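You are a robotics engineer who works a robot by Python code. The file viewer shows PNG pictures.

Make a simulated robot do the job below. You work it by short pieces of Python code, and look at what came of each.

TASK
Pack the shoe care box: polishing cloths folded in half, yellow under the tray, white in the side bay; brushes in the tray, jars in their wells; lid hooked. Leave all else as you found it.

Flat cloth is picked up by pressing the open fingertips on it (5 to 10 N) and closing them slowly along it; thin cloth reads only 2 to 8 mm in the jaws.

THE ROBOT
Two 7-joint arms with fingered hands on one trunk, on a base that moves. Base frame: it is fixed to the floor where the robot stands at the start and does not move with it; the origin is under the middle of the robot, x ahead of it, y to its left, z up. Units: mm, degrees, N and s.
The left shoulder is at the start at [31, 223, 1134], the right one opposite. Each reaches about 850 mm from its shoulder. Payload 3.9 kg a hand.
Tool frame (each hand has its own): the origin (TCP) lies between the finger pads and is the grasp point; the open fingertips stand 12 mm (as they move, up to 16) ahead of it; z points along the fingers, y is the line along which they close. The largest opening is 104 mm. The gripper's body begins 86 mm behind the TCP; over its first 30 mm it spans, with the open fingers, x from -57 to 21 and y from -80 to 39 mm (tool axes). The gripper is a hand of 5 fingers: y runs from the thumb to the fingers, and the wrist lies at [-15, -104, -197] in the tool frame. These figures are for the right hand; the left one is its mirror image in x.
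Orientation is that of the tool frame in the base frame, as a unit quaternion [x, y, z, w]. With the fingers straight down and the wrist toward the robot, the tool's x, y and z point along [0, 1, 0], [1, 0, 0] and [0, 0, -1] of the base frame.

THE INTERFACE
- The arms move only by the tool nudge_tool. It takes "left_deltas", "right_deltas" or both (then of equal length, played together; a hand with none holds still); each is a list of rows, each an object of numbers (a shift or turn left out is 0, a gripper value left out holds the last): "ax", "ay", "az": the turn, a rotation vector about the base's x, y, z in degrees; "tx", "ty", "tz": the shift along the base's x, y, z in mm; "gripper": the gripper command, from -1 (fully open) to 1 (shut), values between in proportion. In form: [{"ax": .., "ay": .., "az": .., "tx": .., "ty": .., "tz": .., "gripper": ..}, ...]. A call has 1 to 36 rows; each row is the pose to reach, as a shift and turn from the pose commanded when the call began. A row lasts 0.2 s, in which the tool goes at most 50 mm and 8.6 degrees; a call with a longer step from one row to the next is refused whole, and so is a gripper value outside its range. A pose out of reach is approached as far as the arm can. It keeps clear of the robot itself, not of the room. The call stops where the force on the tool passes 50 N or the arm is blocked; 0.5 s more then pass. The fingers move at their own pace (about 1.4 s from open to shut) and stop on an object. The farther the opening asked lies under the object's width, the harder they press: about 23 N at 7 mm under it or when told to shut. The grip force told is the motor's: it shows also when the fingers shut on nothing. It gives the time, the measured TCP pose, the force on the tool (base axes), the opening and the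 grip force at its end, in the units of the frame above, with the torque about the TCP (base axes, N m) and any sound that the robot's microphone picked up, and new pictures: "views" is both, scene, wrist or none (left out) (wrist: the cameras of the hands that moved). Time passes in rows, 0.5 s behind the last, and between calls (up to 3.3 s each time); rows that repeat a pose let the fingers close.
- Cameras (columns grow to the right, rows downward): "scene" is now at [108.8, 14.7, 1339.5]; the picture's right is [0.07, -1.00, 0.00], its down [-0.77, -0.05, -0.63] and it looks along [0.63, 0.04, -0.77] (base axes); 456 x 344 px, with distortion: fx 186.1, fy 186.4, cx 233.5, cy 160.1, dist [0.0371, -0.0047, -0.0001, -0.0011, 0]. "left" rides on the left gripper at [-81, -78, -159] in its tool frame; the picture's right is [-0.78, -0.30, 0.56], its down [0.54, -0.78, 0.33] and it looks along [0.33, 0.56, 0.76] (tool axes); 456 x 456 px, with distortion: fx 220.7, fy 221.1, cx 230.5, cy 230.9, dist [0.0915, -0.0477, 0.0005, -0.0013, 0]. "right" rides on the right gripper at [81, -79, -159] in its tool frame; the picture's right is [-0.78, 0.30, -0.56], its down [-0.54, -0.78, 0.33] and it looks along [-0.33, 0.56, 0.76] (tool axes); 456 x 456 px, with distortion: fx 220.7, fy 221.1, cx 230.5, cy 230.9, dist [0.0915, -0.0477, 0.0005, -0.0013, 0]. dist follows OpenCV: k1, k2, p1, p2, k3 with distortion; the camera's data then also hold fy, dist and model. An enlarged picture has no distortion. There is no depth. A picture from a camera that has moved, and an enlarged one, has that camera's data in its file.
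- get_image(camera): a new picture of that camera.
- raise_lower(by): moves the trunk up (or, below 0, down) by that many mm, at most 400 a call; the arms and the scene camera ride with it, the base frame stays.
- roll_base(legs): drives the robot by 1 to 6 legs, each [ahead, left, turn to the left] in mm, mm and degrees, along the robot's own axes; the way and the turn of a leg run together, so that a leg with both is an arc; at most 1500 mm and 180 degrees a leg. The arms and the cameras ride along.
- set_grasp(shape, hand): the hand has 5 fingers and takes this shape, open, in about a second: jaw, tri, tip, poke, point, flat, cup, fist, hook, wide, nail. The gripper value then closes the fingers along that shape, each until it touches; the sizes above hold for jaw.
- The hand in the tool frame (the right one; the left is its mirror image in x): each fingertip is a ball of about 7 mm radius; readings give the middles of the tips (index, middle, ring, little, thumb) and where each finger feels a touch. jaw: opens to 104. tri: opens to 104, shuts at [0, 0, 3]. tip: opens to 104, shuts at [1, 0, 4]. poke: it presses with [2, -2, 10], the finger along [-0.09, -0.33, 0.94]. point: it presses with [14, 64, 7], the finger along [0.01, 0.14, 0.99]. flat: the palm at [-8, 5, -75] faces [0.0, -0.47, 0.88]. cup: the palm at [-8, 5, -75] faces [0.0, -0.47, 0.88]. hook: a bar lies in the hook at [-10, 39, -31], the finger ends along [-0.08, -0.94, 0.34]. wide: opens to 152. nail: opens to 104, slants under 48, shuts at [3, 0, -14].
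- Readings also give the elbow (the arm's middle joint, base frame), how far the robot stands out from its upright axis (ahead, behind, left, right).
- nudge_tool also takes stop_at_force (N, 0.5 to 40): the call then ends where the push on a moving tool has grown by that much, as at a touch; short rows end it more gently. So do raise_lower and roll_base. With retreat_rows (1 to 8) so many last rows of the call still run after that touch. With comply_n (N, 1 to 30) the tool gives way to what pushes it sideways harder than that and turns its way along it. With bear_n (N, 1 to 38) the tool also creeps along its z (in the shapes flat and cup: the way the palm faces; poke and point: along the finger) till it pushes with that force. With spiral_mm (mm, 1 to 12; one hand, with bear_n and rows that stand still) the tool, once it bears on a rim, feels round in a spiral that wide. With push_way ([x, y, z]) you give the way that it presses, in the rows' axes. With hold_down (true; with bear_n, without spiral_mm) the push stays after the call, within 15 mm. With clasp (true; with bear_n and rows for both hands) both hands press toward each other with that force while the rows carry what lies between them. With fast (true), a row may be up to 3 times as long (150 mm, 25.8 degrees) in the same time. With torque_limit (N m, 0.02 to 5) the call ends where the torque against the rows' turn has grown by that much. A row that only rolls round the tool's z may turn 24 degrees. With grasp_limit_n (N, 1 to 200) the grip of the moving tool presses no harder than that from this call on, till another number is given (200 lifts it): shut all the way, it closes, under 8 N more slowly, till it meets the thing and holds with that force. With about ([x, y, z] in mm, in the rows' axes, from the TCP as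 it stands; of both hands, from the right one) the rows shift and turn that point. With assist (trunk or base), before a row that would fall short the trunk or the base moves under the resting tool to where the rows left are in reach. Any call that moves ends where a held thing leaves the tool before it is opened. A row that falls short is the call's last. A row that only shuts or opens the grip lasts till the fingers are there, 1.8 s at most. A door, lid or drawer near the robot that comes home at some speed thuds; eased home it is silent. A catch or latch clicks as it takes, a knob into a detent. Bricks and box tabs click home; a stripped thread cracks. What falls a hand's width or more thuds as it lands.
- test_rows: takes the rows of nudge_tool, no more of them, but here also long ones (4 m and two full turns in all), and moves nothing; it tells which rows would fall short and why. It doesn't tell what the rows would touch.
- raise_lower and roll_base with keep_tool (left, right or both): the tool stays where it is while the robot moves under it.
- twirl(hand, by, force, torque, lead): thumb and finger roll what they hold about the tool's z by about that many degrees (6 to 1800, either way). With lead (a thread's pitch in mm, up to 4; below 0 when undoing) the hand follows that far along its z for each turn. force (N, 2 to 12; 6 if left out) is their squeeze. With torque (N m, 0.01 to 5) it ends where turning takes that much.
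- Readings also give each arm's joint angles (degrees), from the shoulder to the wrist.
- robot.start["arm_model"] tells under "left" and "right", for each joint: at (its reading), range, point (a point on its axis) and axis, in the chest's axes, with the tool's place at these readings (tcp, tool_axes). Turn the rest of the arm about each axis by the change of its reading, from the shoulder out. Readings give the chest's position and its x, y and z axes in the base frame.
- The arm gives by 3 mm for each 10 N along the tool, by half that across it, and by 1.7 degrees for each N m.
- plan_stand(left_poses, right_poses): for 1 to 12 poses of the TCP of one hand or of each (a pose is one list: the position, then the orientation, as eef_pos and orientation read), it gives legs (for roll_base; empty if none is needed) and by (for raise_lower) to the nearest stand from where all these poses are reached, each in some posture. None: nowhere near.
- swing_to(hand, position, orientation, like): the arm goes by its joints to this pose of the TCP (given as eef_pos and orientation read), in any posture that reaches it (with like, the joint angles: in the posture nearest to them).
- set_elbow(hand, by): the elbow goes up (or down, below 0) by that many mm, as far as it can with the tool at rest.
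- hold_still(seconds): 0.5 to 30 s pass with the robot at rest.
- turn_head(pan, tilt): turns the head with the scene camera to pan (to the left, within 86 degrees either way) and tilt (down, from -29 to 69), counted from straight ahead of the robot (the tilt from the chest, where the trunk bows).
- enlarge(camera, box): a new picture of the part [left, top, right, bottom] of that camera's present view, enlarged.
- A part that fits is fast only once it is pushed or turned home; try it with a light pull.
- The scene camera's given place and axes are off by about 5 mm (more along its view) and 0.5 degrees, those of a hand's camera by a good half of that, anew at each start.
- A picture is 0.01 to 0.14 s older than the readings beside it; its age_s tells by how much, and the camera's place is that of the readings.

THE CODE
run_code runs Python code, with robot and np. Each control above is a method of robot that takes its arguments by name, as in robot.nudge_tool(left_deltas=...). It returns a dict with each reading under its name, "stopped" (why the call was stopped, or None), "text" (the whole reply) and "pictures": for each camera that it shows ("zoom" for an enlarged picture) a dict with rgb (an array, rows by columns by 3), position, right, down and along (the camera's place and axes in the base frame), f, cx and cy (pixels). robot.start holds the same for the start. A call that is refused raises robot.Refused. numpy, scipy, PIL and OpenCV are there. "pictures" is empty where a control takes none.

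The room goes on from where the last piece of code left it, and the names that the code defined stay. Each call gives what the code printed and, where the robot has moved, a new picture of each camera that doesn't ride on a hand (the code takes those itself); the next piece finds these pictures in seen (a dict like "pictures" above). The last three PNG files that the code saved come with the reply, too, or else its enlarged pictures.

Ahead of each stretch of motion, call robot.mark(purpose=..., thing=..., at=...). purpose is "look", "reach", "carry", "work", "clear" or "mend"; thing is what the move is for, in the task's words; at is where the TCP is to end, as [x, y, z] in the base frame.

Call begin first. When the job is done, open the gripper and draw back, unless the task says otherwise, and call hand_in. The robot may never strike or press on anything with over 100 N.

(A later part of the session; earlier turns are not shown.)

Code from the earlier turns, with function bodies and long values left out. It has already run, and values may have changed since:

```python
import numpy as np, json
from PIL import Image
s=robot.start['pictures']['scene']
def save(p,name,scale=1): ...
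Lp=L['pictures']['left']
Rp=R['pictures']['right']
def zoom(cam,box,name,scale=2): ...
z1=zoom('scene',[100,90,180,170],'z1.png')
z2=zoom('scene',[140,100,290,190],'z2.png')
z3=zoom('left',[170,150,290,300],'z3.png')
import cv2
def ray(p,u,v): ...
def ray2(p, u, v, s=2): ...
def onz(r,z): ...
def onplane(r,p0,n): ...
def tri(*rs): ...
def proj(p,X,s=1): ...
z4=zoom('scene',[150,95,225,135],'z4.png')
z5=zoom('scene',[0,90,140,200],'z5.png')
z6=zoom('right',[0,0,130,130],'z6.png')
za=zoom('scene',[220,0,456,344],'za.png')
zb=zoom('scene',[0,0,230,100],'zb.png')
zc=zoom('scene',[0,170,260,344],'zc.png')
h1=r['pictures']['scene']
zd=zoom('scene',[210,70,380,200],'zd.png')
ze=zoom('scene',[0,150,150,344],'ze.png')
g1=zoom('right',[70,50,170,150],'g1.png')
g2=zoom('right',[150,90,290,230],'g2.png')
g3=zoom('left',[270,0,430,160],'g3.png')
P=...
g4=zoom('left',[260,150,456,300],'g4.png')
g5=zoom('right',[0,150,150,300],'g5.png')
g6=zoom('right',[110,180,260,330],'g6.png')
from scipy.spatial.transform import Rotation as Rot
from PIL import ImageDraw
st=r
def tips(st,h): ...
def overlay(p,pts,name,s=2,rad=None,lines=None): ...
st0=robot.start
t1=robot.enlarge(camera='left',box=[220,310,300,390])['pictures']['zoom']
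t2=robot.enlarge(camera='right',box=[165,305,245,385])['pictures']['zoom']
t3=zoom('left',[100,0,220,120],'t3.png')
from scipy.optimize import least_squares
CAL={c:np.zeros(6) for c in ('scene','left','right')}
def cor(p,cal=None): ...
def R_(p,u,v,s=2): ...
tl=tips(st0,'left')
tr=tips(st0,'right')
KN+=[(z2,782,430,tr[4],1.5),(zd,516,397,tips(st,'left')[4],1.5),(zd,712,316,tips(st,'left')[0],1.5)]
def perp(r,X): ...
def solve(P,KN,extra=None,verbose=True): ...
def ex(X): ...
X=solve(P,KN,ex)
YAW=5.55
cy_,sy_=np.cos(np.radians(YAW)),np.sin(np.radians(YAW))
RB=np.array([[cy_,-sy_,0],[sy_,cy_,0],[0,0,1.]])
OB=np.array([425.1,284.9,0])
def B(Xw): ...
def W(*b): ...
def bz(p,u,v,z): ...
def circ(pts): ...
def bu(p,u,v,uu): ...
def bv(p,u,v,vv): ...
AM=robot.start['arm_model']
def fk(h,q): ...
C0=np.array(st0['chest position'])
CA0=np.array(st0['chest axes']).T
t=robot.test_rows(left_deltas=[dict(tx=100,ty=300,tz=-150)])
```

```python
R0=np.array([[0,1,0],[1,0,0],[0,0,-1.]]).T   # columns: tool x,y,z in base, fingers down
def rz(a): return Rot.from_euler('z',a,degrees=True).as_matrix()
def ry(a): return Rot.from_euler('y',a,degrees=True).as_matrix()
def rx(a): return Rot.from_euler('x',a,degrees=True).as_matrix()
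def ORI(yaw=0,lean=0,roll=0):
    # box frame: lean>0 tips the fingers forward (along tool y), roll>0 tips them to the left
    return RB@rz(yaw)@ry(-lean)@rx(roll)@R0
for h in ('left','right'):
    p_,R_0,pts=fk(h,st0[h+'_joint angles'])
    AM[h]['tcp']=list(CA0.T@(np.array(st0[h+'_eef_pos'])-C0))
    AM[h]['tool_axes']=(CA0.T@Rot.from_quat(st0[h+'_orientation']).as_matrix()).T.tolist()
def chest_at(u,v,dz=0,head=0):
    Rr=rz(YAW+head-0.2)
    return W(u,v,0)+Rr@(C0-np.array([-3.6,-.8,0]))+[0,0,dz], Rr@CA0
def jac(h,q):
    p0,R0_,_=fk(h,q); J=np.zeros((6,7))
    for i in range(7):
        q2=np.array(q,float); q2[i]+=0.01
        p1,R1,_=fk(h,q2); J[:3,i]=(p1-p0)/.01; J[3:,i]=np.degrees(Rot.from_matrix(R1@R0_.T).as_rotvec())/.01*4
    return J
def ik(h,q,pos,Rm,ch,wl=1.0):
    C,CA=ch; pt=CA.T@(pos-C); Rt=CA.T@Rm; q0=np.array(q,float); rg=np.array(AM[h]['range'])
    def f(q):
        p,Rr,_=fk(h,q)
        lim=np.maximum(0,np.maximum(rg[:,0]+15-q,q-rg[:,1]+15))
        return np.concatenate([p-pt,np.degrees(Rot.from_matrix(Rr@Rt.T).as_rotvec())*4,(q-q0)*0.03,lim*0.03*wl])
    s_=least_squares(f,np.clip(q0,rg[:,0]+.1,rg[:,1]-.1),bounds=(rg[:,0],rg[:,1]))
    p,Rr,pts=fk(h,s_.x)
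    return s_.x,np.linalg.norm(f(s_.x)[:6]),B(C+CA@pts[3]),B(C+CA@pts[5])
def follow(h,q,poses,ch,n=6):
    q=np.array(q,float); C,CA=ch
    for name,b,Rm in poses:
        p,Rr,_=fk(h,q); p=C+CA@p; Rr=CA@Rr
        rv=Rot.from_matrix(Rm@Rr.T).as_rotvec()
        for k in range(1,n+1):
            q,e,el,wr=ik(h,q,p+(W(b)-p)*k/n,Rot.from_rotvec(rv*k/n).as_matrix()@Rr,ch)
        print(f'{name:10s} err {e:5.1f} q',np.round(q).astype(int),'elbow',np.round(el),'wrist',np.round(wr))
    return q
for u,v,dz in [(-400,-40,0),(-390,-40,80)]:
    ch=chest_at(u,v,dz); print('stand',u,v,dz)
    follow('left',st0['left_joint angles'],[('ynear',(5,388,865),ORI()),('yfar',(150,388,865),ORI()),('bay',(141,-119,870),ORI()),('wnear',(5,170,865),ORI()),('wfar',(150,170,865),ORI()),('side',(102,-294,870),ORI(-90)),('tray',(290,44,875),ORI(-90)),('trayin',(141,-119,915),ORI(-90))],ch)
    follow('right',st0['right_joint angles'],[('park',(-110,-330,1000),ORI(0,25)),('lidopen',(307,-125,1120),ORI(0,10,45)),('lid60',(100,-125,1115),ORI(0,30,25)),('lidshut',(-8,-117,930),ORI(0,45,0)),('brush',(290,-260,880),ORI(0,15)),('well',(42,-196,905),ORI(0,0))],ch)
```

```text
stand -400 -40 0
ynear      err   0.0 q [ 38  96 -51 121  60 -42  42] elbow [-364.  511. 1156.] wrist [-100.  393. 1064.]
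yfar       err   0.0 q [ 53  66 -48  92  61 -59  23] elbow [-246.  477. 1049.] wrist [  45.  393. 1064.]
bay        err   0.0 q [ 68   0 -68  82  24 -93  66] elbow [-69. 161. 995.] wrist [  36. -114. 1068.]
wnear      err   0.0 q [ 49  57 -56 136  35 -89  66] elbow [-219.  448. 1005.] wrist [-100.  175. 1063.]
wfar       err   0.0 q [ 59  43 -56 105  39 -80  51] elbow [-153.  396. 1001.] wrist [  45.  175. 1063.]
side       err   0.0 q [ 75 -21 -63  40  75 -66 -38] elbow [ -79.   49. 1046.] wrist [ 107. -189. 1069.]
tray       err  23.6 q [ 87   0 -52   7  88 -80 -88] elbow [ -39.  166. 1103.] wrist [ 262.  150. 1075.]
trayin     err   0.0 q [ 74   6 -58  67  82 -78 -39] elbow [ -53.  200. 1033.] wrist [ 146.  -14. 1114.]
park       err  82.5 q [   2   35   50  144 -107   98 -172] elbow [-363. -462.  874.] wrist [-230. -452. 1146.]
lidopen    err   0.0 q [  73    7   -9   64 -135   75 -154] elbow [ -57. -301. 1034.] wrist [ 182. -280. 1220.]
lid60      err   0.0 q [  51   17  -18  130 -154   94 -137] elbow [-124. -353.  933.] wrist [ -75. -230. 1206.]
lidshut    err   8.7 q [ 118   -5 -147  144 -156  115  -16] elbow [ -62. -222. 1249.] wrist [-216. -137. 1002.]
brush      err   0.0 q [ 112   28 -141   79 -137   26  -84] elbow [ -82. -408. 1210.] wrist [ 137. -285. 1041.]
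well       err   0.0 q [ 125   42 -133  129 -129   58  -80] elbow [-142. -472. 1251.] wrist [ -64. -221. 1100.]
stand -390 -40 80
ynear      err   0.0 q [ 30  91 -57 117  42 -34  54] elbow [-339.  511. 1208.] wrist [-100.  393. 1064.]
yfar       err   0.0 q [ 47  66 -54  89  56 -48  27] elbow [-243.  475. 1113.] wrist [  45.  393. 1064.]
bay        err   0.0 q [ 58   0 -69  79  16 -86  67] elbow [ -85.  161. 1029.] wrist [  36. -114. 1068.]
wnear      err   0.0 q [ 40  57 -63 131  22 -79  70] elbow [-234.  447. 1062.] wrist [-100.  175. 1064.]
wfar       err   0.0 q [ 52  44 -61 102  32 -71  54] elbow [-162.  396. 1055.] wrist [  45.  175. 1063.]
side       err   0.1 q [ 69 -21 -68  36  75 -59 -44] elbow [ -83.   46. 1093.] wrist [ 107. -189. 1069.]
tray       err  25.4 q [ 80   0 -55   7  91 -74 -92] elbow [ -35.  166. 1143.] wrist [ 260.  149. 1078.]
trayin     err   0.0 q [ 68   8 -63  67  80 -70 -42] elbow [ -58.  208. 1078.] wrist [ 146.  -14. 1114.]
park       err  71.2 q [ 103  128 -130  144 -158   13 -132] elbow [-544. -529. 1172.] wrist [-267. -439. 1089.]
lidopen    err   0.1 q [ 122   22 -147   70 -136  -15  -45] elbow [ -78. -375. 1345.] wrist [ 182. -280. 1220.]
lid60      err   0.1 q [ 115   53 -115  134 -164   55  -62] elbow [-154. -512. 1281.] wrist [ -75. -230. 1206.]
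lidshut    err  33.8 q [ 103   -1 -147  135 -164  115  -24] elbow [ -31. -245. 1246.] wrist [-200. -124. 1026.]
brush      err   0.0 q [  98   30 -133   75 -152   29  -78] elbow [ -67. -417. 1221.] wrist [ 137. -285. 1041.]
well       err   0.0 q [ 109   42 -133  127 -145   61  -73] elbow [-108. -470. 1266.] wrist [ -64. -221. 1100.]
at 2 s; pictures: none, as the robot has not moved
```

```python
from scipy.interpolate import PchipInterpolator
from scipy.spatial.transform import Slerp
CMD={}
def cur(h,st_=None):
    st_=st_ or st
    return np.array(st_[h+'_eef_pos'],float),Rot.from_quat(st_[h+'_orientation']).as_matrix()
for h in ('left','right'): CMD[h]=cur(h)+(-1.0,)
def gcmd(w): return float(np.clip(1-2*w/104.,-1,1))
def plan(h,wps,step=35.,astep=6.5,smooth=True,start=None,nmin=1):
    # wps: list of (box pos, R or None, gripper or None); returns rows relative to the commanded pose
    p0,R0_,g0=start or CMD[h]
    ps=[p0];Rs=[R0_];gs=[g0]
    for w in wps:
        ps.append(W(w[0])); Rs.append(w[1] if len(w)>1 and w[1] is not None else Rs[-1]); gs.append(w[2] if len(w)>2 and w[2] is not None else gs[-1])
    ps=np.array(ps); rots=Rot.from_matrix(np.array(Rs))
    seg=[max(np.linalg.norm(ps[i+1]-ps[i])/step,np.degrees((rots[i+1]*rots[i].inv()).magnitude())/astep,1e-2) for i in range(len(wps))]
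    T=np.r_[0,np.cumsum(seg)]
    f=PchipInterpolator(T,ps) if smooth and len(ps)>2 else (lambda t:np.array([np.interp(t,T,ps[:,k]) for k in range(3)]))
    sl=Slerp(T,rots); n=max(nmin,int(np.ceil(T[-1])))
    while True:
        ts=np.linspace(0,T[-1],n+1)[1:]; ts[-1]=T[-1]
        P_=np.array([p0]+[f(t) for t in ts])
        if np.linalg.norm(np.diff(P_,axis=0),axis=1).max()<49: break
        n+=1
    rows=[]
    for t,pp in zip(ts,P_[1:]):
        d=pp-p0; rv=np.degrees((sl(t)*rots[0].inv()).as_rotvec())
        rows.append(dict(tx=float(d[0]),ty=float(d[1]),tz=float(d[2]),ax=float(rv[0]),ay=float(rv[1]),az=float(rv[2]),gripper=float(np.interp(t,T,gs))))
    return rows,(ps[-1],Rs[-1],gs[-1])
def show(r,h='left'):
    p,Rm=cur(h,r); Rb=RB.T@Rm
    print(h,'B',B(p).round(1),'z',Rb[:,2].round(2),'y',Rb[:,1].round(2),'F',(RB.T@np.array(r[h+'_contact_force'])).round(1),'w',r[h+'_grip_width'],'gf',r[h+'_grasp_force'],'elbow',B(r[h+'_elbow']).round(),'q',np.round(r[h+'_joint angles']).astype(int),'stop:',r['stopped'])
    for ln in r['text'].split('\n'):
        k=ln.split(':')[0]
        if not (k in ('time','trunk travel left (down, up)','robot x, y, heading','stands out','chest position','chest axes','head pan, tilt') or any(k==hh+'_'+x for hh in ('left','right') for x in ('eef_pos','orientation','contact_force','ft_torque','grip_width','grasp_force','shape','fingertips','joint angles','elbow'))): print('   ',ln)
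def go(h,wps,step=35.,astep=6.5,smooth=True,nmin=1,hold=0,**kw):
    global st
    rows,end=plan(h,wps,step,astep,smooth,nmin=nmin); rows+= [dict(rows[-1]) for _ in range(hold)]
    r=robot.nudge_tool(**{h+'_deltas':rows},**kw); st=r
    if r['stopped'] or 'bear_n' in kw or 'comply_n' in kw: CMD[h]=cur(h,r)+(end[2],)
    else: CMD[h]=end
    show(r,h); return r
def test(h,wps,**kw):
    rows,end=plan(h,wps,**kw); t=robot.test_rows(**{h+'_deltas':rows}); print(len(rows),'rows:',t['text'].split('\n')[0:4]); return t
ch=(C0,CA0)
parkp=[((-125,-325,1000),ORI(0),0.3),((-170,-380,850),ORI(0,-5),0.6),((-260,-570,700),ORI(0,-10),0.6)]
follow('right',st['right_joint angles'],[(str(i),w[0],w[1]) for i,w in enumerate(parkp)],ch)
test('right',parkp)
ch=chest_at(-370,-150)
follow('left',st0['left_joint angles'],[('ynear',(5,388,865),ORI()),('yfar',(150,388,865),ORI()),('bay',(141,-119,870),ORI()),('wnear',(5,170,865),ORI()),('wfar',(150,170,865),ORI()),('side',(102,-294,870),ORI(-90)),('lidopen',(302,-240,1110),ORI(0,30)),('lid60',(110,-200,1105),ORI(0,35)),('lid20',(15,-130,1000),ORI(0,40)),('lidshut',(-8,-117,930),ORI(0,40)),('brush',(290,-260,880),ORI(0,15)),('tray',(290,44,875),ORI(-90,0,20)),('trayin',(141,-119,915),ORI(-90))],ch);
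```

```text
0          err   0.0 q [ 100   31  -80  141 -113  103  -80] elbow [-168. -645. 1167.] wrist [-231. -350. 1195.]
1          err  19.6 q [  57   42  -76  144 -145  103  -98] elbow [-254. -691.  985.] wrist [-235. -396. 1052.]
2          err   0.0 q [ -44   69   -3  135 -164   49 -126] elbow [-544. -765. 1041.] wrist [-331. -595.  910.]
16 rows: ['right hand would fall short: row 5, 6, 7, 8, 9, 10, 11, 12, 13, 14, 15, 16 (row 5: joint 4 at its end (1 is at the shoulder); short by 11.0 mm and 0.0 degrees; another posture of the arm reaches the last pose; with assist the robot looks for a place from which the rows are in reach)', 'right fingertips at the last pose, as now bent (base frame): [[277.0, -299.0, 686.0], [279.0, -315.0, 684.0], [281.0, -332.0, 688.0], [284.0, -347.0, 707.0], [163.0, -316.0, 707.0]]']
ynear      err   0.0 q [ 46 106 -66 108  88 -28   9] elbow [-375.  394. 1192.] wrist [-100.  393. 1064.]
yfar       err   0.0 q [ 56  77 -56  82  80 -49   4] elbow [-257.  389. 1089.] wrist [  45.  393. 1064.]
bay        err   0.0 q [ 67  20 -69 104  31 -94  70] elbow [-52. 167. 996.] wrist [  36. -114. 1068.]
wnear      err   0.0 q [ 51  86 -63 138  43 -61  63] elbow [-298.  399. 1113.] wrist [-100.  175. 1063.]
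wfar       err   0.0 q [ 61  64 -62 109  50 -66  46] elbow [-195.  360. 1055.] wrist [  45.  175. 1063.]
side       err   0.0 q [ 73   5 -72  77  80 -66 -25] elbow [ -27.   79. 1023.] wrist [ 107. -189. 1069.]
lidopen    err   0.0 q [ 90  -6 -63  66  14 -80  60] elbow [ -12.   18. 1118.] wrist [ 112. -235. 1229.]
lid60      err   0.0 q [  88    4  -71  115   14 -115   76] elbow [  -8.   79. 1106.] wrist [ -90. -195. 1207.]
lid20      err   0.0 q [ 120    1 -118  141   37 -115  142] elbow [ -35.   59. 1267.] wrist [-193. -125. 1084.]
lidshut    err   0.0 q [ 118  -15 -134  141   40 -115  165] elbow [ -45.  -27. 1250.] wrist [-216. -112. 1014.]
brush      err   0.0 q [ 102  -15 -127   53   62  -51   93] elbow [ -24.  -27. 1163.] wrist [ 137. -255. 1044.]
tray       err   0.0 q [ 108   27 -140   57   -5   44   69] elbow [ -41.  209. 1191.] wrist [ 227.  149. 1063.]
trayin     err   0.0 q [ 121   19 -137   86  -14   38  107] elbow [ -48.  165. 1263.] wrist [ 146.  -14. 1113.]
at 2 s; pictures: scene
```

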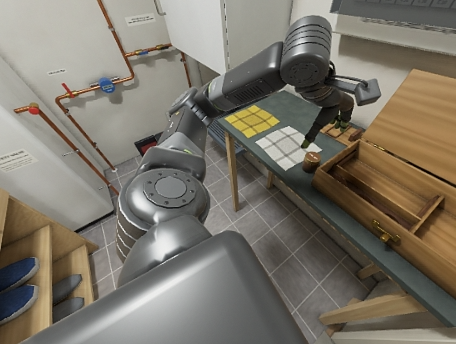

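```python
parkp=[((-135,-322,1000),ORI(0,-20),0.2),((-185,-345,840),ORI(0,-25),0.6),((-235,-450,640),ORI(0,-15),0.6)]
follow('right',st['right_joint angles'],[(str(i),w[0],w[1]) for i,w in enumerate(parkp)],(C0,CA0))
t=test('right',parkp)
```

```text
0          err   0.0 q [ 98  30 -75 128 -95 101 -89] elbow [-166. -643. 1158.] wrist [-168. -347. 1219.]
1          err   0.0 q [  79   37  -92  136 -119   92  -86] elbow [-196. -673. 1062.] wrist [-199. -370. 1061.]
2          err  16.8 q [  37   58  -90  126 -164   66 -102] elbow [-366. -743.  973.] wrist [-267. -479.  861.]
15 rows: ['right hand would fall short: row 14, 15 (row 14: joint 5 at its end (1 is at the shoulder); short by 5.0 mm and 0.0 degrees; another posture of the arm reaches the last pose; with assist the robot looks for a place from which the rows are in reach)', 'right fingertips at the last pose, as now bent (base frame): [[289.0, -177.0, 621.0], [291.0, -194.0, 619.0], [294.0, -210.0, 623.0], [298.0, -225.0, 642.0], [177.0, -194.0, 652.0]]']
at 2 s; pictures: scene
```

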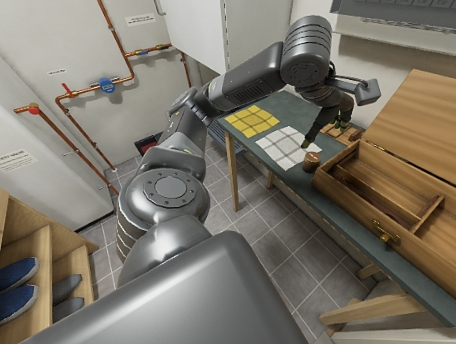

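```python
parkp=[((-135,-322,1000),ORI(0,-20),0.2),((-185,-350,840),ORI(12,-25),0.6),((-265,-480,650),ORI(40,-15),0.6)]
follow('right',st['right_joint angles'],[(str(i),w[0],w[1]) for i,w in enumerate(parkp)],(C0,CA0))
t=test('right',parkp)
if 'every row is in reach' in t['text']:
    robot.mark(purpose='clear',thing='right hand, clear of the door frame and the shoe care box',at=list(W(parkp[-1][0])))
    r=go('right',parkp)
    print(r['stands out'],r['chest position'])
```

```text
0          err   0.0 q [ 98  30 -75 128 -95 101 -89] elbow [-166. -643. 1158.] wrist [-168. -347. 1219.]
1          err   0.0 q [  79   38  -92  136 -118   88 -100] elbow [-202. -680. 1064.] wrist [-193. -377. 1061.]
2          err   0.0 q [  54   67 -112  127 -164   42 -133] elbow [-366. -771. 1035.] wrist [-289. -532.  866.]
16 rows: ['every row is in reach', 'right fingertips at the last pose, as now bent (base frame): [[242.0, -177.0, 631.0], [254.0, -189.0, 629.0], [267.0, -200.0, 633.0], [280.0, -208.0, 652.0], [167.0, -262.0, 662.0]]']
right B [-266.4 -481.5  647.6] z [-0.2  -0.16 -0.97] y [ 0.74  0.62 -0.26] F [-0.3  0.1  0. ] w 20.3 gf 0.2 elbow [-383. -771. 1026.] q [  45   68 -103  128 -164   43 -137] stop: None
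    right joints allow a turn about the tool's z of: [0.0, -20.0]
[490.0, 394.0, 601.0, 583.0] [-10.0, 8.0, 1138.2]
at 6 s; pictures: scene
```

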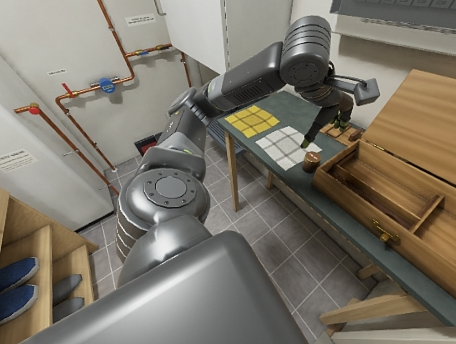

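```python
def drive(u,v,head=0):
    global st
    x,y,hd=st['robot x, y, heading']; d=W(u,v,0)-[x,y,0]; turn=YAW+head-hd
    l=rz(-(hd+turn/2))@d
    r=robot.roll_base(legs=[[float(l[0]),float(l[1]),float(turn)]]); st=r
    for h in ('left','right'): CMD[h]=cur(h,r)+(CMD[h][2],)
    x,y,hd=r['robot x, y, heading']; print('base',B([x,y,0]),hd-YAW); show(r); return r
robot.mark(purpose='reach',thing='yellow polishing cloth',at=list(W(60,190,1045)))
r=drive(-400,-100)
r=robot.turn_head(pan=25,tilt=45); st=r
def zoom(cam,box,name=None,scale=2):
    z=robot.enlarge(camera=cam,box=[int(b) for b in box])['pictures']['zoom']; z['cam']=cam
    if name: save(z,name,scale)
    return z
def pic(cam,name=None):
    p=robot.get_image(camera=cam)['pictures'][cam]; p['cam']=cam
    if name: save(p,name,2)
    return p
s2=pic('scene','s2.png'); l2=pic('left','l2.png')
```

```text
base [-394.23 -100.14    0.  ] -0.8499999999999996
left B [  22.2  190.  1045.3] z [ 0.  0. -1.] y [ 1.   -0.01  0.  ] F [-0.1  0.3  0.1] w 103.7 gf 0.1 elbow [-226.  419. 1082.] q [ 66  67 -32 128  70 -99  48] stop: None
at 9 s; pictures: scene, s2.png, l2.png
```

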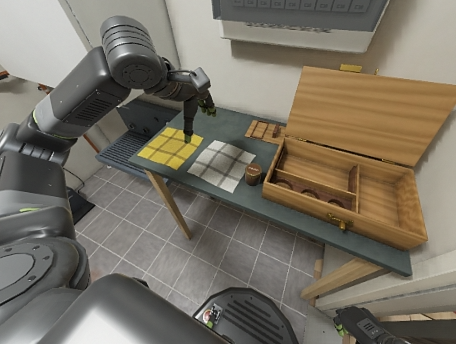

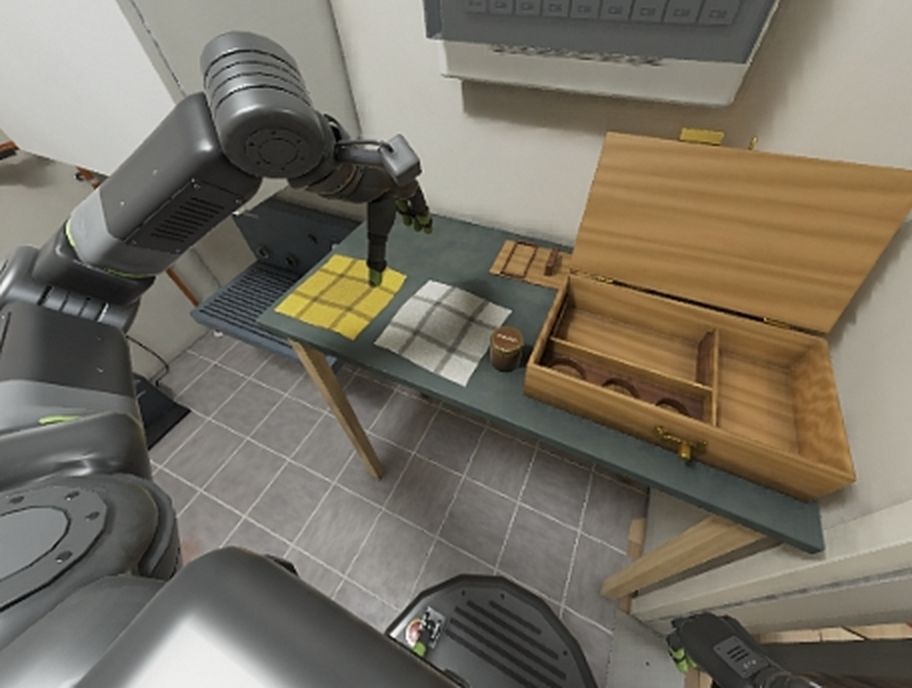

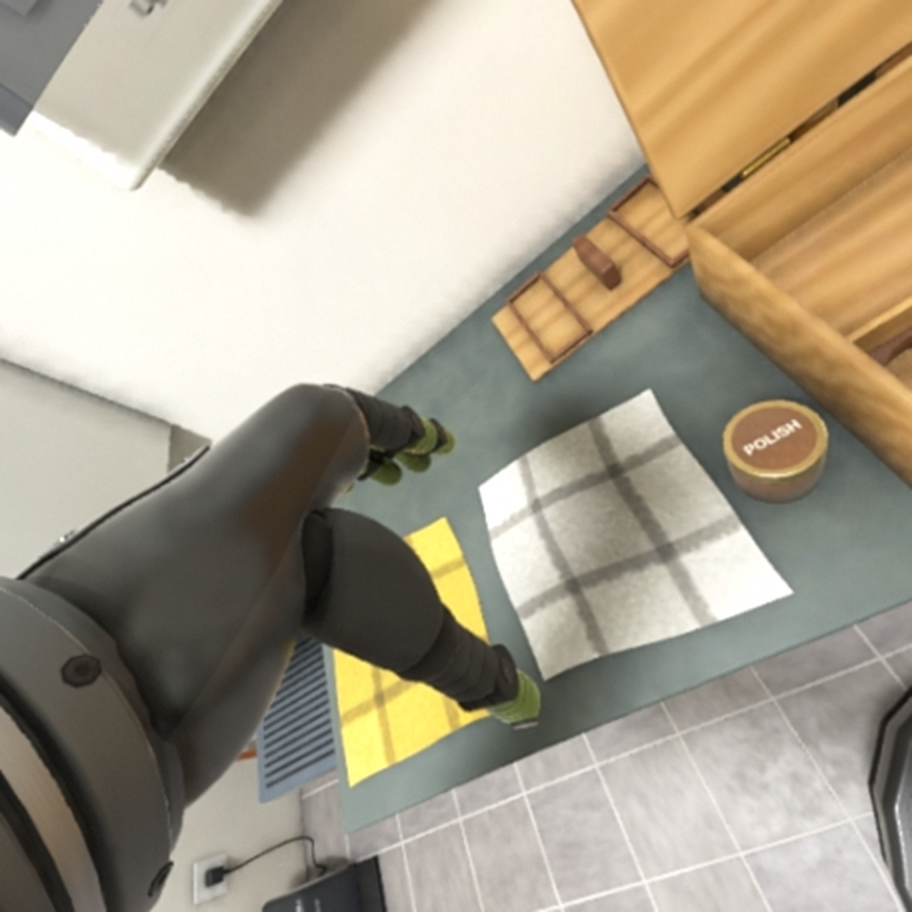

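```python
def boxlines():
    c=[(0,0),(204,0),(204,-356),(0,-356),(0,0)]
    L=[[W(u,v,927) for u,v in c],[W(0,0,850),W(0,-356,850)],[W(0,0,850),W(0,0,927)],[W(0,0,850),W(204,0,850)]]
    L.append([W(80,-6,901),W(80,-232,901)]); L.append([W(6,-235,901),W(199,-235,901)])
    out=[]
    for ln in L:
        q=[]
        for a,b in zip(ln[:-1],ln[1:]): q+=[a+(b-a)*t for t in np.linspace(0,1,8)]
        out.append(q)
    return out
y1=zoom('scene',[130,110,290,205],'y1.png')
y2=zoom('left',[230,70,390,230],'y2.png')
overlay(cor(y2),[],'y2.png',lines=boxlines())
y3=zoom('scene',[200,0,400,150])
overlay(cor(y3),[W(307,-92,1130),W(307,-142,1130),W(302,1,1115)],'y3.png',lines=boxlines())
print('unit L bottom',tri(R_(zb,203,213),R_(s2,443,76),R_(l2,133,189)),B(tri(R_(zb,203,213),R_(s2,443,76),R_(l2,133,189))[0]))
print('unit R bottom',B(tri(R_(zb,778,213),R_(s2,731,105))[0]))
print('cover L',B(tri(R_(zb,104,132),R_(s2,427,38),R_(h1,661,25))[0]),'cover R',B(tri(R_(zb,742,132),R_(s2,745,64))[0]))
print('cab',B(tri(R_(h1,583,20),R_(s2,345,60))[0]), 'cab back edge',bu(s2,352,110,381),bu(l2,170,425,381),bu(l2,0,358,381))
```

```text
unit L bottom (array([ 715. ,  587.1, 1155.4]), array([0.8, 0.9, 0.4])) [ 317.77  272.75 1155.4 ]
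unit R bottom [ 325.46 -137.12 1153.9 ]
cover L [ 274.6  269.  1211.7] cover R [ 281.54 -126.92 1209.3 ]
cab [ -24.39  161.52 1268.2 ] cab back edge [ 381.    529.96 1052.06] [ 381.    518.76 1004.15] [ 381.    514.97 1150.92]
at 9 s; pictures: y1.png, y2.png, y3.png
```

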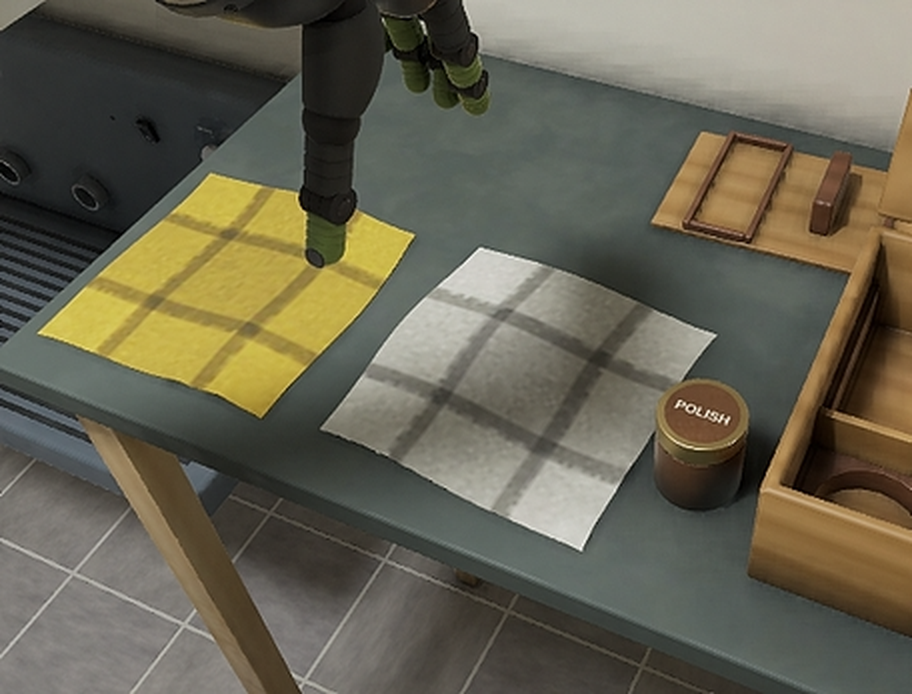

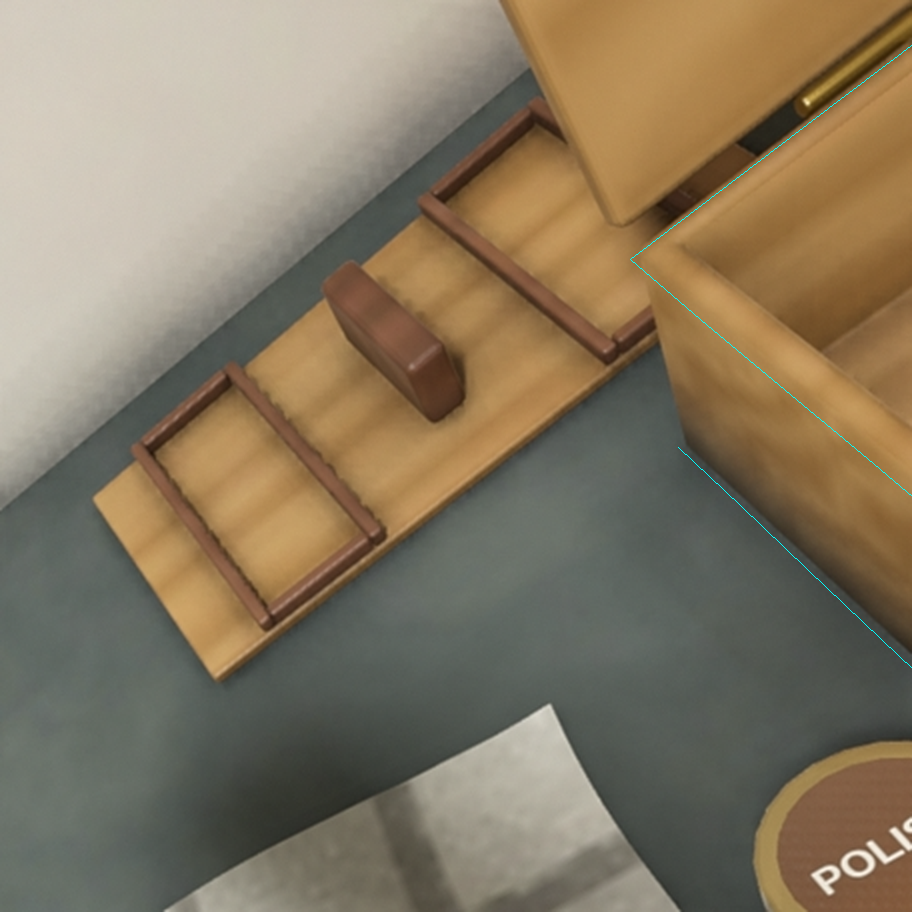

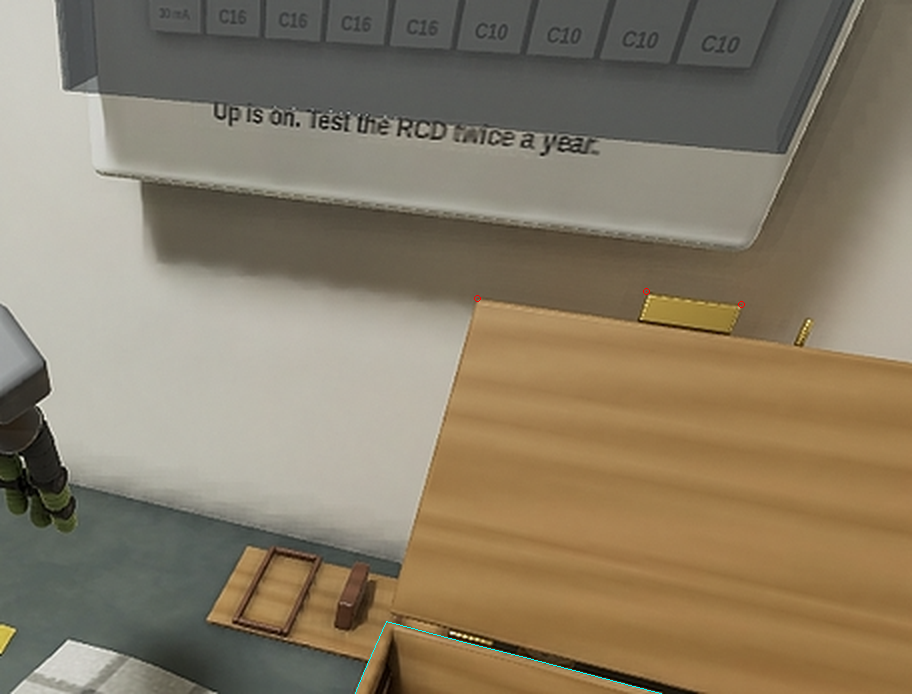

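```python
P['cloth1']+=[(y2,550,704),(y1,717,336)]
P['cloth2']+=[(y1,582,549),(l2,793,593)]
P['wh']+=[(y1,321,430),(l2,545,680)]
P['yel']+=[(y1,261,417)]
P['yel2']=[(zd,83,257),(Lp,226,850),(y1,38,333),(l2,350,786)]
P['yel3']=[(z5,527,328),(zd,380,270),(y1,415,235),(l2,446,517)]
P['wh3']=[(z5,615,320),(zd,428,297),(y1,480,247),(l2,479,487)]
P['hl1']+=[(y2,803,107),(y3,450,636)]
P['rl_in_top']+=[(y2,664,246)]
P['lid_bl']+=[(y2,620,225)]
P['lid_tl']+=[(y3,478,301)]
P['tab_l']+=[(y3,647,294)]
P['jartop']+=[(y1,702,413),(l2,772,437)]
P['trayFL']=[(z1,385,329),(y1,651,222),(y2,216,679)]
P['trayRL']=[(z1,445,181),(y1,701,132),(y2,93,498)]
P['hnear']=[(z1,625,232),(z3,366,250),(y2,425,360),(y1,824,203)]
P['fl_bot']+=[(y1,750,574)]
X=solve(P,KN,ex)
for n in X: print(n,B(X[n]))
```

```text
cost 43.42334124093815 {'scene': array([-7.07, -5.82, -2.49,  0.14, -0.21, -0.52]), 'left': array([ 0.85, -0.66, -1.8 ,  0.3 ,  0.28,  0.05]), 'right': array([ 4.83,  0.47, -4.01, -0.14, -0.44, -0.33])}
hr1 [654.84  25.17 933.09] [0.5, 0.4, 0.6]
hr2 [658.57  -4.68 931.83] [0.1, 0.1, 0.7]
rr_in_top [652.92 -41.88 930.48] [0.7, 0.2]
rr_in_bot [652.55 -41.43 859.68] [0.7, 0.3, 0.9]
lid_br [666.87 -47.44 934.16] [0.1, 0.1]
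div_rear [639.17  70.47 904.77] [0.5, 0.2, 1.9]
hl1 [630.45 259.2  934.21] [0.6, 0.4, 0.1, 0.3, 2.3]
hl2 [635.63 231.35 931.62] [0.6, 0.1, 0.3]
rl_in_top [621.54 296.93 929.99] [0.8, 0.2, 1.1, 0.4]
lid_bl [630.57 302.63 935.18] [0.6, 0.2, 0.6, 0.6]
fl_bot [423.72 283.38 852.64] [0.4, 0.3, 1.0]
fr_bot [458.06 -67.96 852.69] [0.3, 1.6]
cloth1 [567.13 370.37 855.78] [0.2, 0.7, 1.6, 1.0, 0.5]
cloth2 [392.73 365.42 854.99] [0.1, 0.6, 0.4, 0.6, 1.0]
jartop [466.11 333.54 910.96] [0.3, 0.4, 0.7, 0.9, 1.5]
lid_tl [ 720.26  313.09 1116.8 ] [0.0, 1.0, 0.3]
tab_l [ 736.46  221.43 1131.02] [0.1, 0.9, 0.4]
divT [524.51  61.43 903.06] [0.6, 1.3, 0.6]
hookTL [432.64 114.58 907.27] [0.3, 0.7, 0.3]
hookpin [430.64 107.34 902.45] [0.1, 0.4, 0.5]
yel [377.6  578.48 854.13] [0.9, 1.2, 0.4, 0.6]
yel2 [361.29 753.63 853.57] [0.7, 3.6, 1.0, 0.8]
wh [388.11 541.2  854.46] [0.1, 0.4, 0.9, 0.5, 1.5]
leg [358.24 722.18   0.05] [0.3, 1.9]
yel3 [551.99 592.4  856.55] [0.3, 1.6, 0.9, 2.0]
wh3 [564.58 547.96 854.1 ] [0.0, 0.8, 0.3, 1.8]
trayFL [638.73 453.89 858.89] [0.2, 1.5, 0.1]
trayRL [745.1  468.51 860.65] [0.3, 1.4, 0.4]
hnear [679.3  349.72 887.4 ] [0.9, 0.6, 0.2, 0.5]
[1.2, 1.1, 0.5, 0.8, 0.9, 1.0, 0.5, 0.9, 0.9, 0.9, 1.0, 0.6, 0.5, 1.0, 1.2, 1.4]
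hr1 [ 203.55 -280.73  933.09]
hr2 [ 204.37 -310.81  931.83]
rr_in_top [ 195.15 -347.28  930.48]
rr_in_bot [ 194.82 -346.8   859.68]
lid_br [ 208.5  -354.17  934.16]
div_rear [ 192.33 -234.13  904.77]
hl1 [201.9  -45.44 934.21]
hl2 [204.36 -73.66 931.62]
rl_in_top [196.69  -7.03 929.99]
lid_bl [206.22  -2.23 935.18]
fl_bot [ -1.52  -1.38 852.64]
fr_bot [  -1.32 -354.4   852.69]
cloth1 [149.63  71.33 855.78]
cloth2 [-24.43  83.28 854.99]
jartop [ 45.52  44.45 910.96]
lid_tl [ 296.5    -0.49 1116.8 ]
tab_l [ 303.77  -93.28 1131.02]
divT [  77.33 -232.04  903.06]
hookTL [  -8.96 -170.26  907.27]
hookpin [ -11.66 -177.26  902.45]
yel [-18.89 296.8  854.13]
yel2 [-18.17 472.7  853.57]
wh [-12.03 258.68 854.46]
leg [-24.26 441.7    0.05]
yel3 [156.03 293.78 856.55]
wh3 [164.26 248.34 854.1 ]
trayFL [228.97 147.53 858.89]
trayRL [336.25 151.8  860.65]
hnear [259.28  39.93 887.4 ]
at 9 s; pictures: none, as the robot has not moved
```

```python
def rect(p,u0,u1,v0,v1,z,name=None,k=4,grid=20):
    # top view in the box frame: up = forward, left = left
    q=cor(p); H=int((u1-u0)*k); Wd=int((v1-v0)*k)
    uu,vv=np.meshgrid(u1-(np.arange(H)+.5)/k,v1-(np.arange(Wd)+.5)/k,indexing='ij')
    Xw=OB+np.stack([uu,vv,np.full_like(uu,z)],-1)@RB.T-q['position']
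    d=Xw@q['along']; x=Xw@q['right']/d; y=Xw@q['down']/d
    if q.get('dist') is not None:
        k1,k2,p1,p2,k3=q['dist']; r2=x*x+y*y; g=1+k1*r2+k2*r2*r2
        x,y=x*g+2*p1*x*y+p2*(r2+2*x*x), y*g+p1*(r2+2*y*y)+2*p2*x*y
    im=cv2.remap(np.asarray(q['rgb']).astype(np.uint8),(q['f']*x+q['cx']).astype(np.float32),(q.get('fy',q['f'])*y+q['cy']).astype(np.float32),cv2.INTER_CUBIC)
    im=Image.fromarray(im); dr=ImageDraw.Draw(im,'RGBA')
    for u in range(int(np.ceil(u0/grid))*grid,int(u1),grid):
        dr.line([(0,(u1-u)*k),(Wd,(u1-u)*k)],fill=(0,255,255,70)); dr.text((2,(u1-u)*k),str(u),fill=(255,0,0,255))
    for v in range(int(np.ceil(v0/grid))*grid,int(v1),grid):
        dr.line([((v1-v)*k,0),((v1-v)*k,H)],fill=(0,255,255,70)); dr.text(((v1-v)*k+2,2),str(v),fill=(255,0,0,255))
    if name: im.save(name)
    return im
w1=zoom('left',[232,185,402,350],'w1.png')
rect(w1,-50,190,50,290,854,'w2.png')
rect(y1,-50,190,270,510,854,'w3.png');
```

```text
at 9 s; pictures: w1.png, w2.png, w3.png
```

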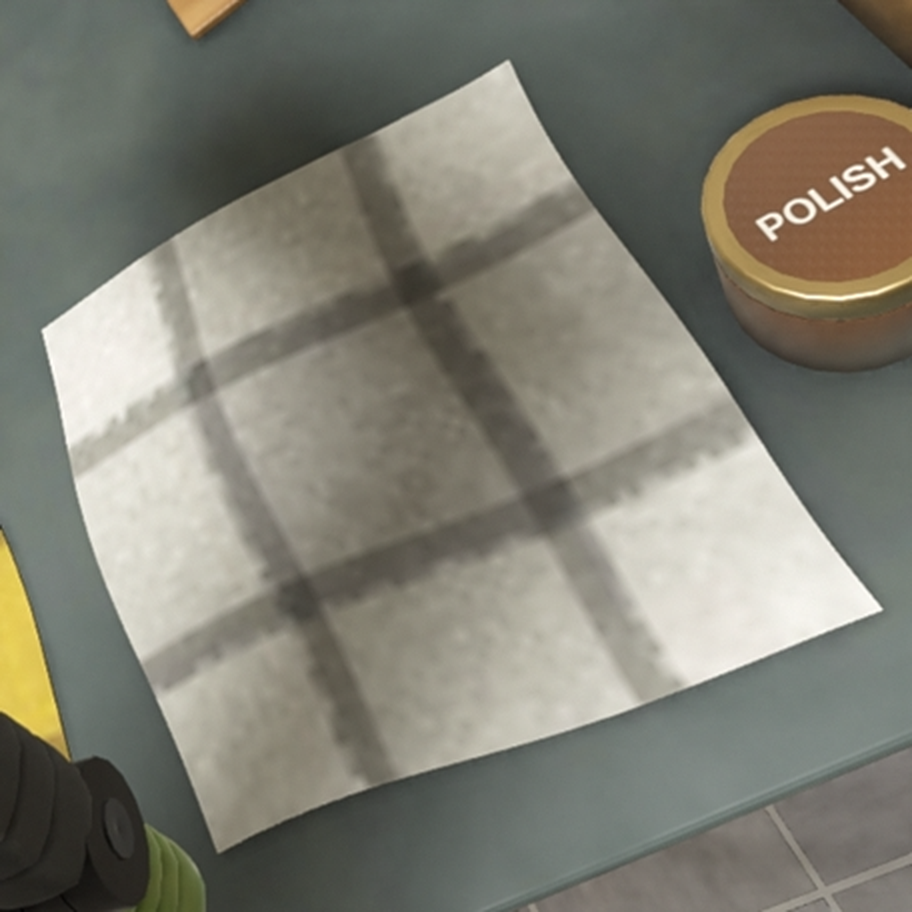

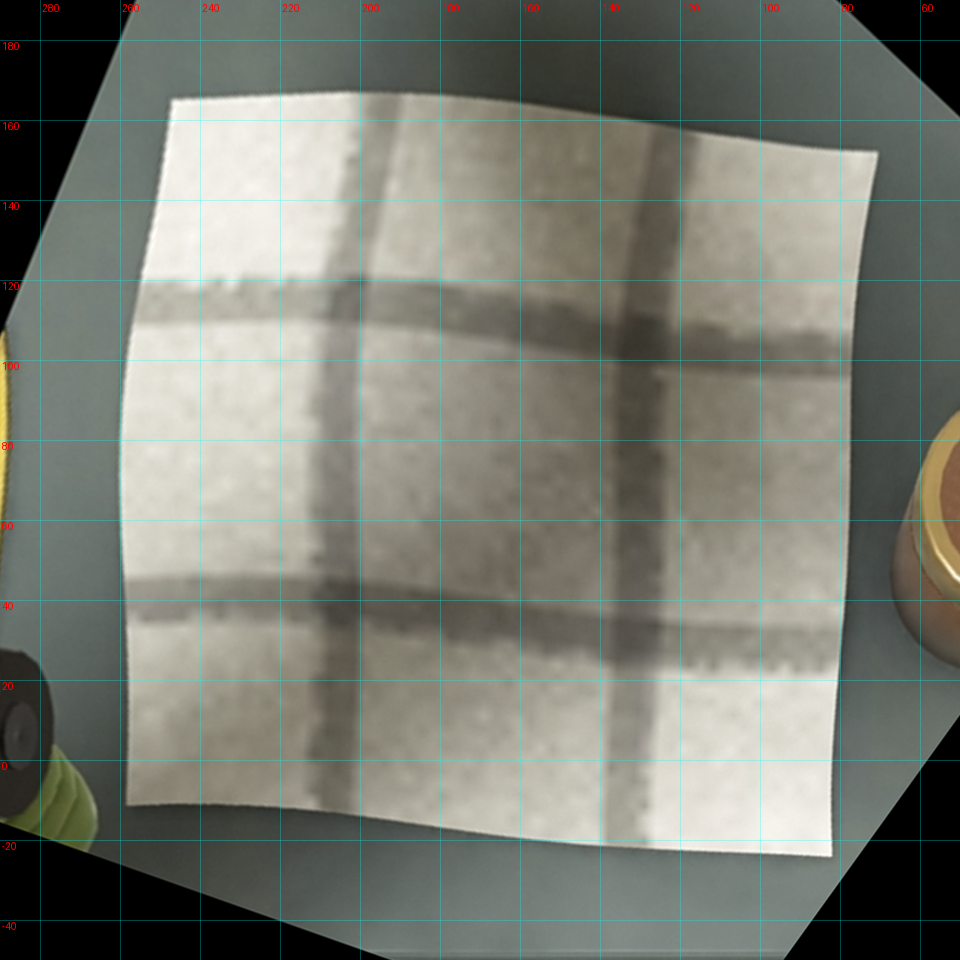

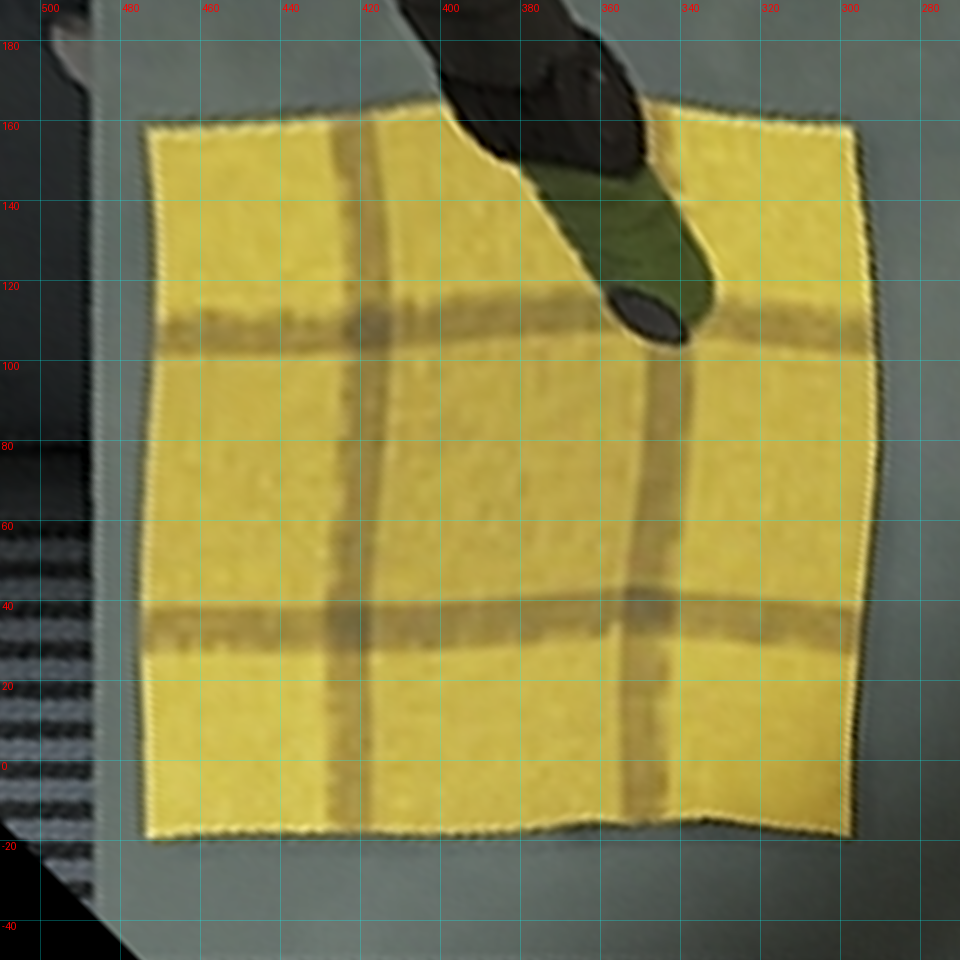

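```python
robot.mark(purpose='reach',thing='yellow polishing cloth',at=list(W(133,381,866)))
r=go('left',[((110,350,950),ORI(),gcmd(45)),((133,381,882),ORI(),gcmd(34))])
print(r['left_fingertips'])
r=go('left',[((133,381,858),)],step=3,stop_at_force=3)
print(r['left_fingertips'], [B(t) for t in tips(r,'left')])
l3=pic('left'); a=zoom('left',[130,170,370,410],'a.png'); b=zoom('scene',[120,100,240,190],'b.png')
```

```text
left B [133.9 379.2 881.8] z [ 0. -0. -1.] y [ 1. -0.  0.] F [-0.2 -0.3 -0.6] w 34.3 gf 0.0 elbow [-274.  426. 1054.] q [ 43  71 -34  89  68 -59  11] stop: None
    left joints allow a turn about the tool's z of: [90.0, -160.0]
[[-5.6, 23.3, 4.4], [11.3, 24.6, 4.9], [27.0, 25.6, -0.2], [43.2, 27.8, -12.1], [0.2, -22.6, 2.7]]
left B [133.7 380.3 862.2] z [ 0.01  0.   -1.  ] y [ 1.   -0.    0.01] F [-0.6 -1.7  2. ] w 35.2 gf 0.0 elbow [-275.  427. 1046.] q [ 41  71 -35  88  68 -56  11] stop: stopped in row 8 (left hand): the force on the tool changed by as much as was asked; the commanded pose now lies on the row's line, as far along as the tool got
    left joints allow a turn about the tool's z of: [90.0, -160.0]
    stopped in row 8 (left hand): the force on the tool changed by as much as was asked; the commanded pose now lies on the row's line, as far along as the tool got
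[[-6.0, 24.0, 4.3], [11.3, 24.6, 4.9], [27.0, 25.6, -0.2], [43.2, 26.6, -11.7], [-0.9, -24.6, 3.2]] [array([157.71, 374.18, 858.02]), array([158.37, 391.48, 857.47]), array([159.39, 407.16, 862.62]), array([160.38, 423.33, 874.16]), array([109.12, 379.44, 858.86])]
at 14 s; pictures: scene, a.png, b.png
```

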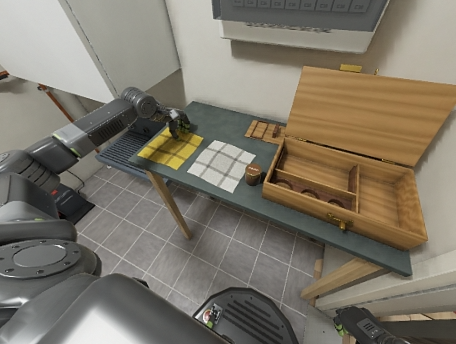

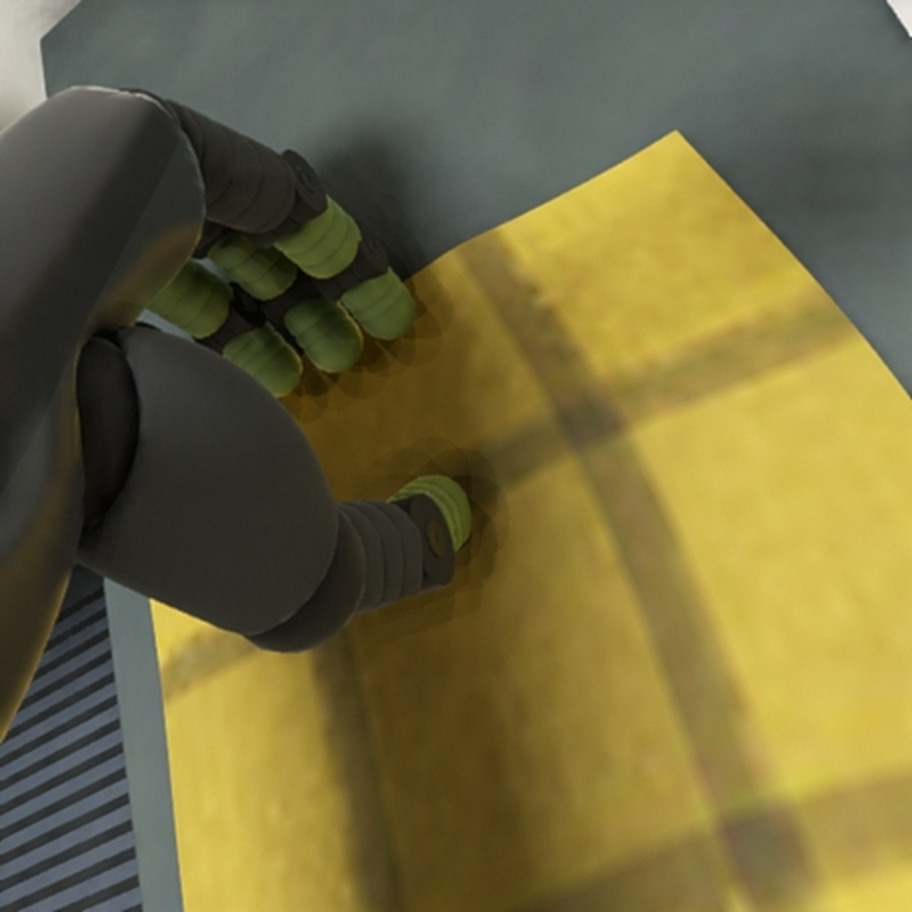

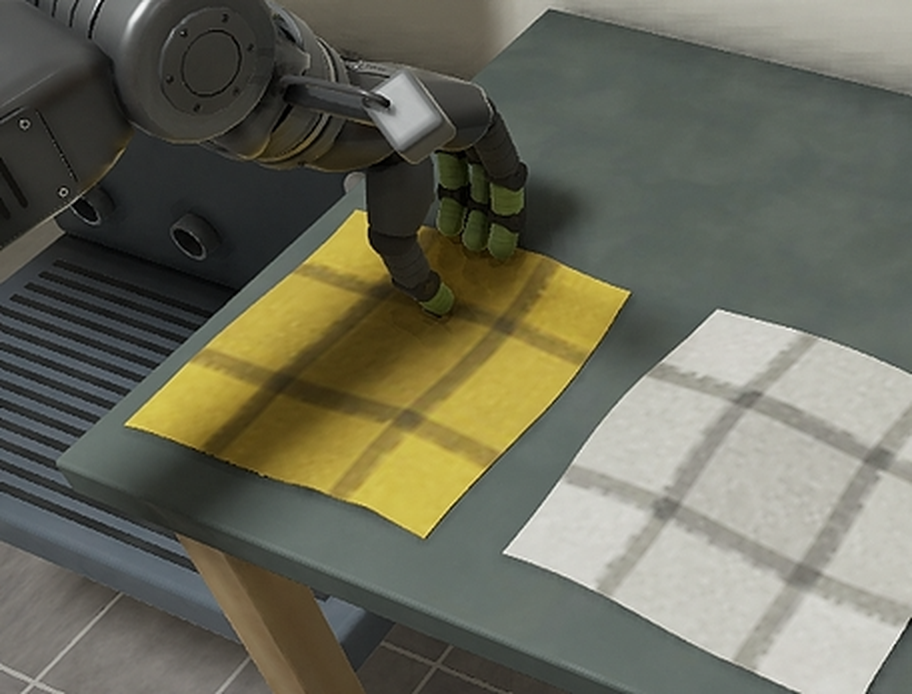

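```python
def pinch(h='left',w0=34,n=10,bear=7,pre=3,post=3):
    global st
    gs=[gcmd(w0)]*pre+list(np.linspace(gcmd(w0),1,n+1)[1:])+[1.0]*post
    r=robot.nudge_tool(**{h+'_deltas':[dict(gripper=float(g)) for g in gs]},bear_n=bear); st=r
    CMD[h]=cur(h,r)+(1.0,); show(r,h); print(r[h+'_fingertips']); return r
robot.mark(purpose='work',thing='fold the yellow polishing cloth in half',at=list(W(24,381,875)))
r=pinch()
a=zoom('left',[130,170,370,410],'a.png'); b=zoom('scene',[120,100,240,190],'b.png')
```

```text
left B [134.4 380.1 861.7] z [ 0.02 -0.   -1.  ] y [ 1.   -0.    0.02] F [ 0.7 -0.8  2.5] w 5.2 gf 11.7 elbow [-275.  429. 1050.] q [ 41  71 -35  88  67 -55  12] stop: stopped in row 12 (left hand): the held thing left the tool; the commanded pose is now the measured one
    left_mean force: [0.95, 0.11, 5.62]
    right_mean force: [0.04, 0.12, 0.12]
    left joints allow a turn about the tool's z of: [90.0, -160.0]
    stopped in row 12 (left hand): the held thing left the tool; the commanded pose is now the measured one
[[-6.1, 9.6, 3.8], [11.1, 9.2, 4.4], [27.0, 8.2, 1.0], [41.8, 10.9, -12.5], [-0.3, -8.9, 3.4]]
at 17 s; pictures: scene, a.png, b.png
```

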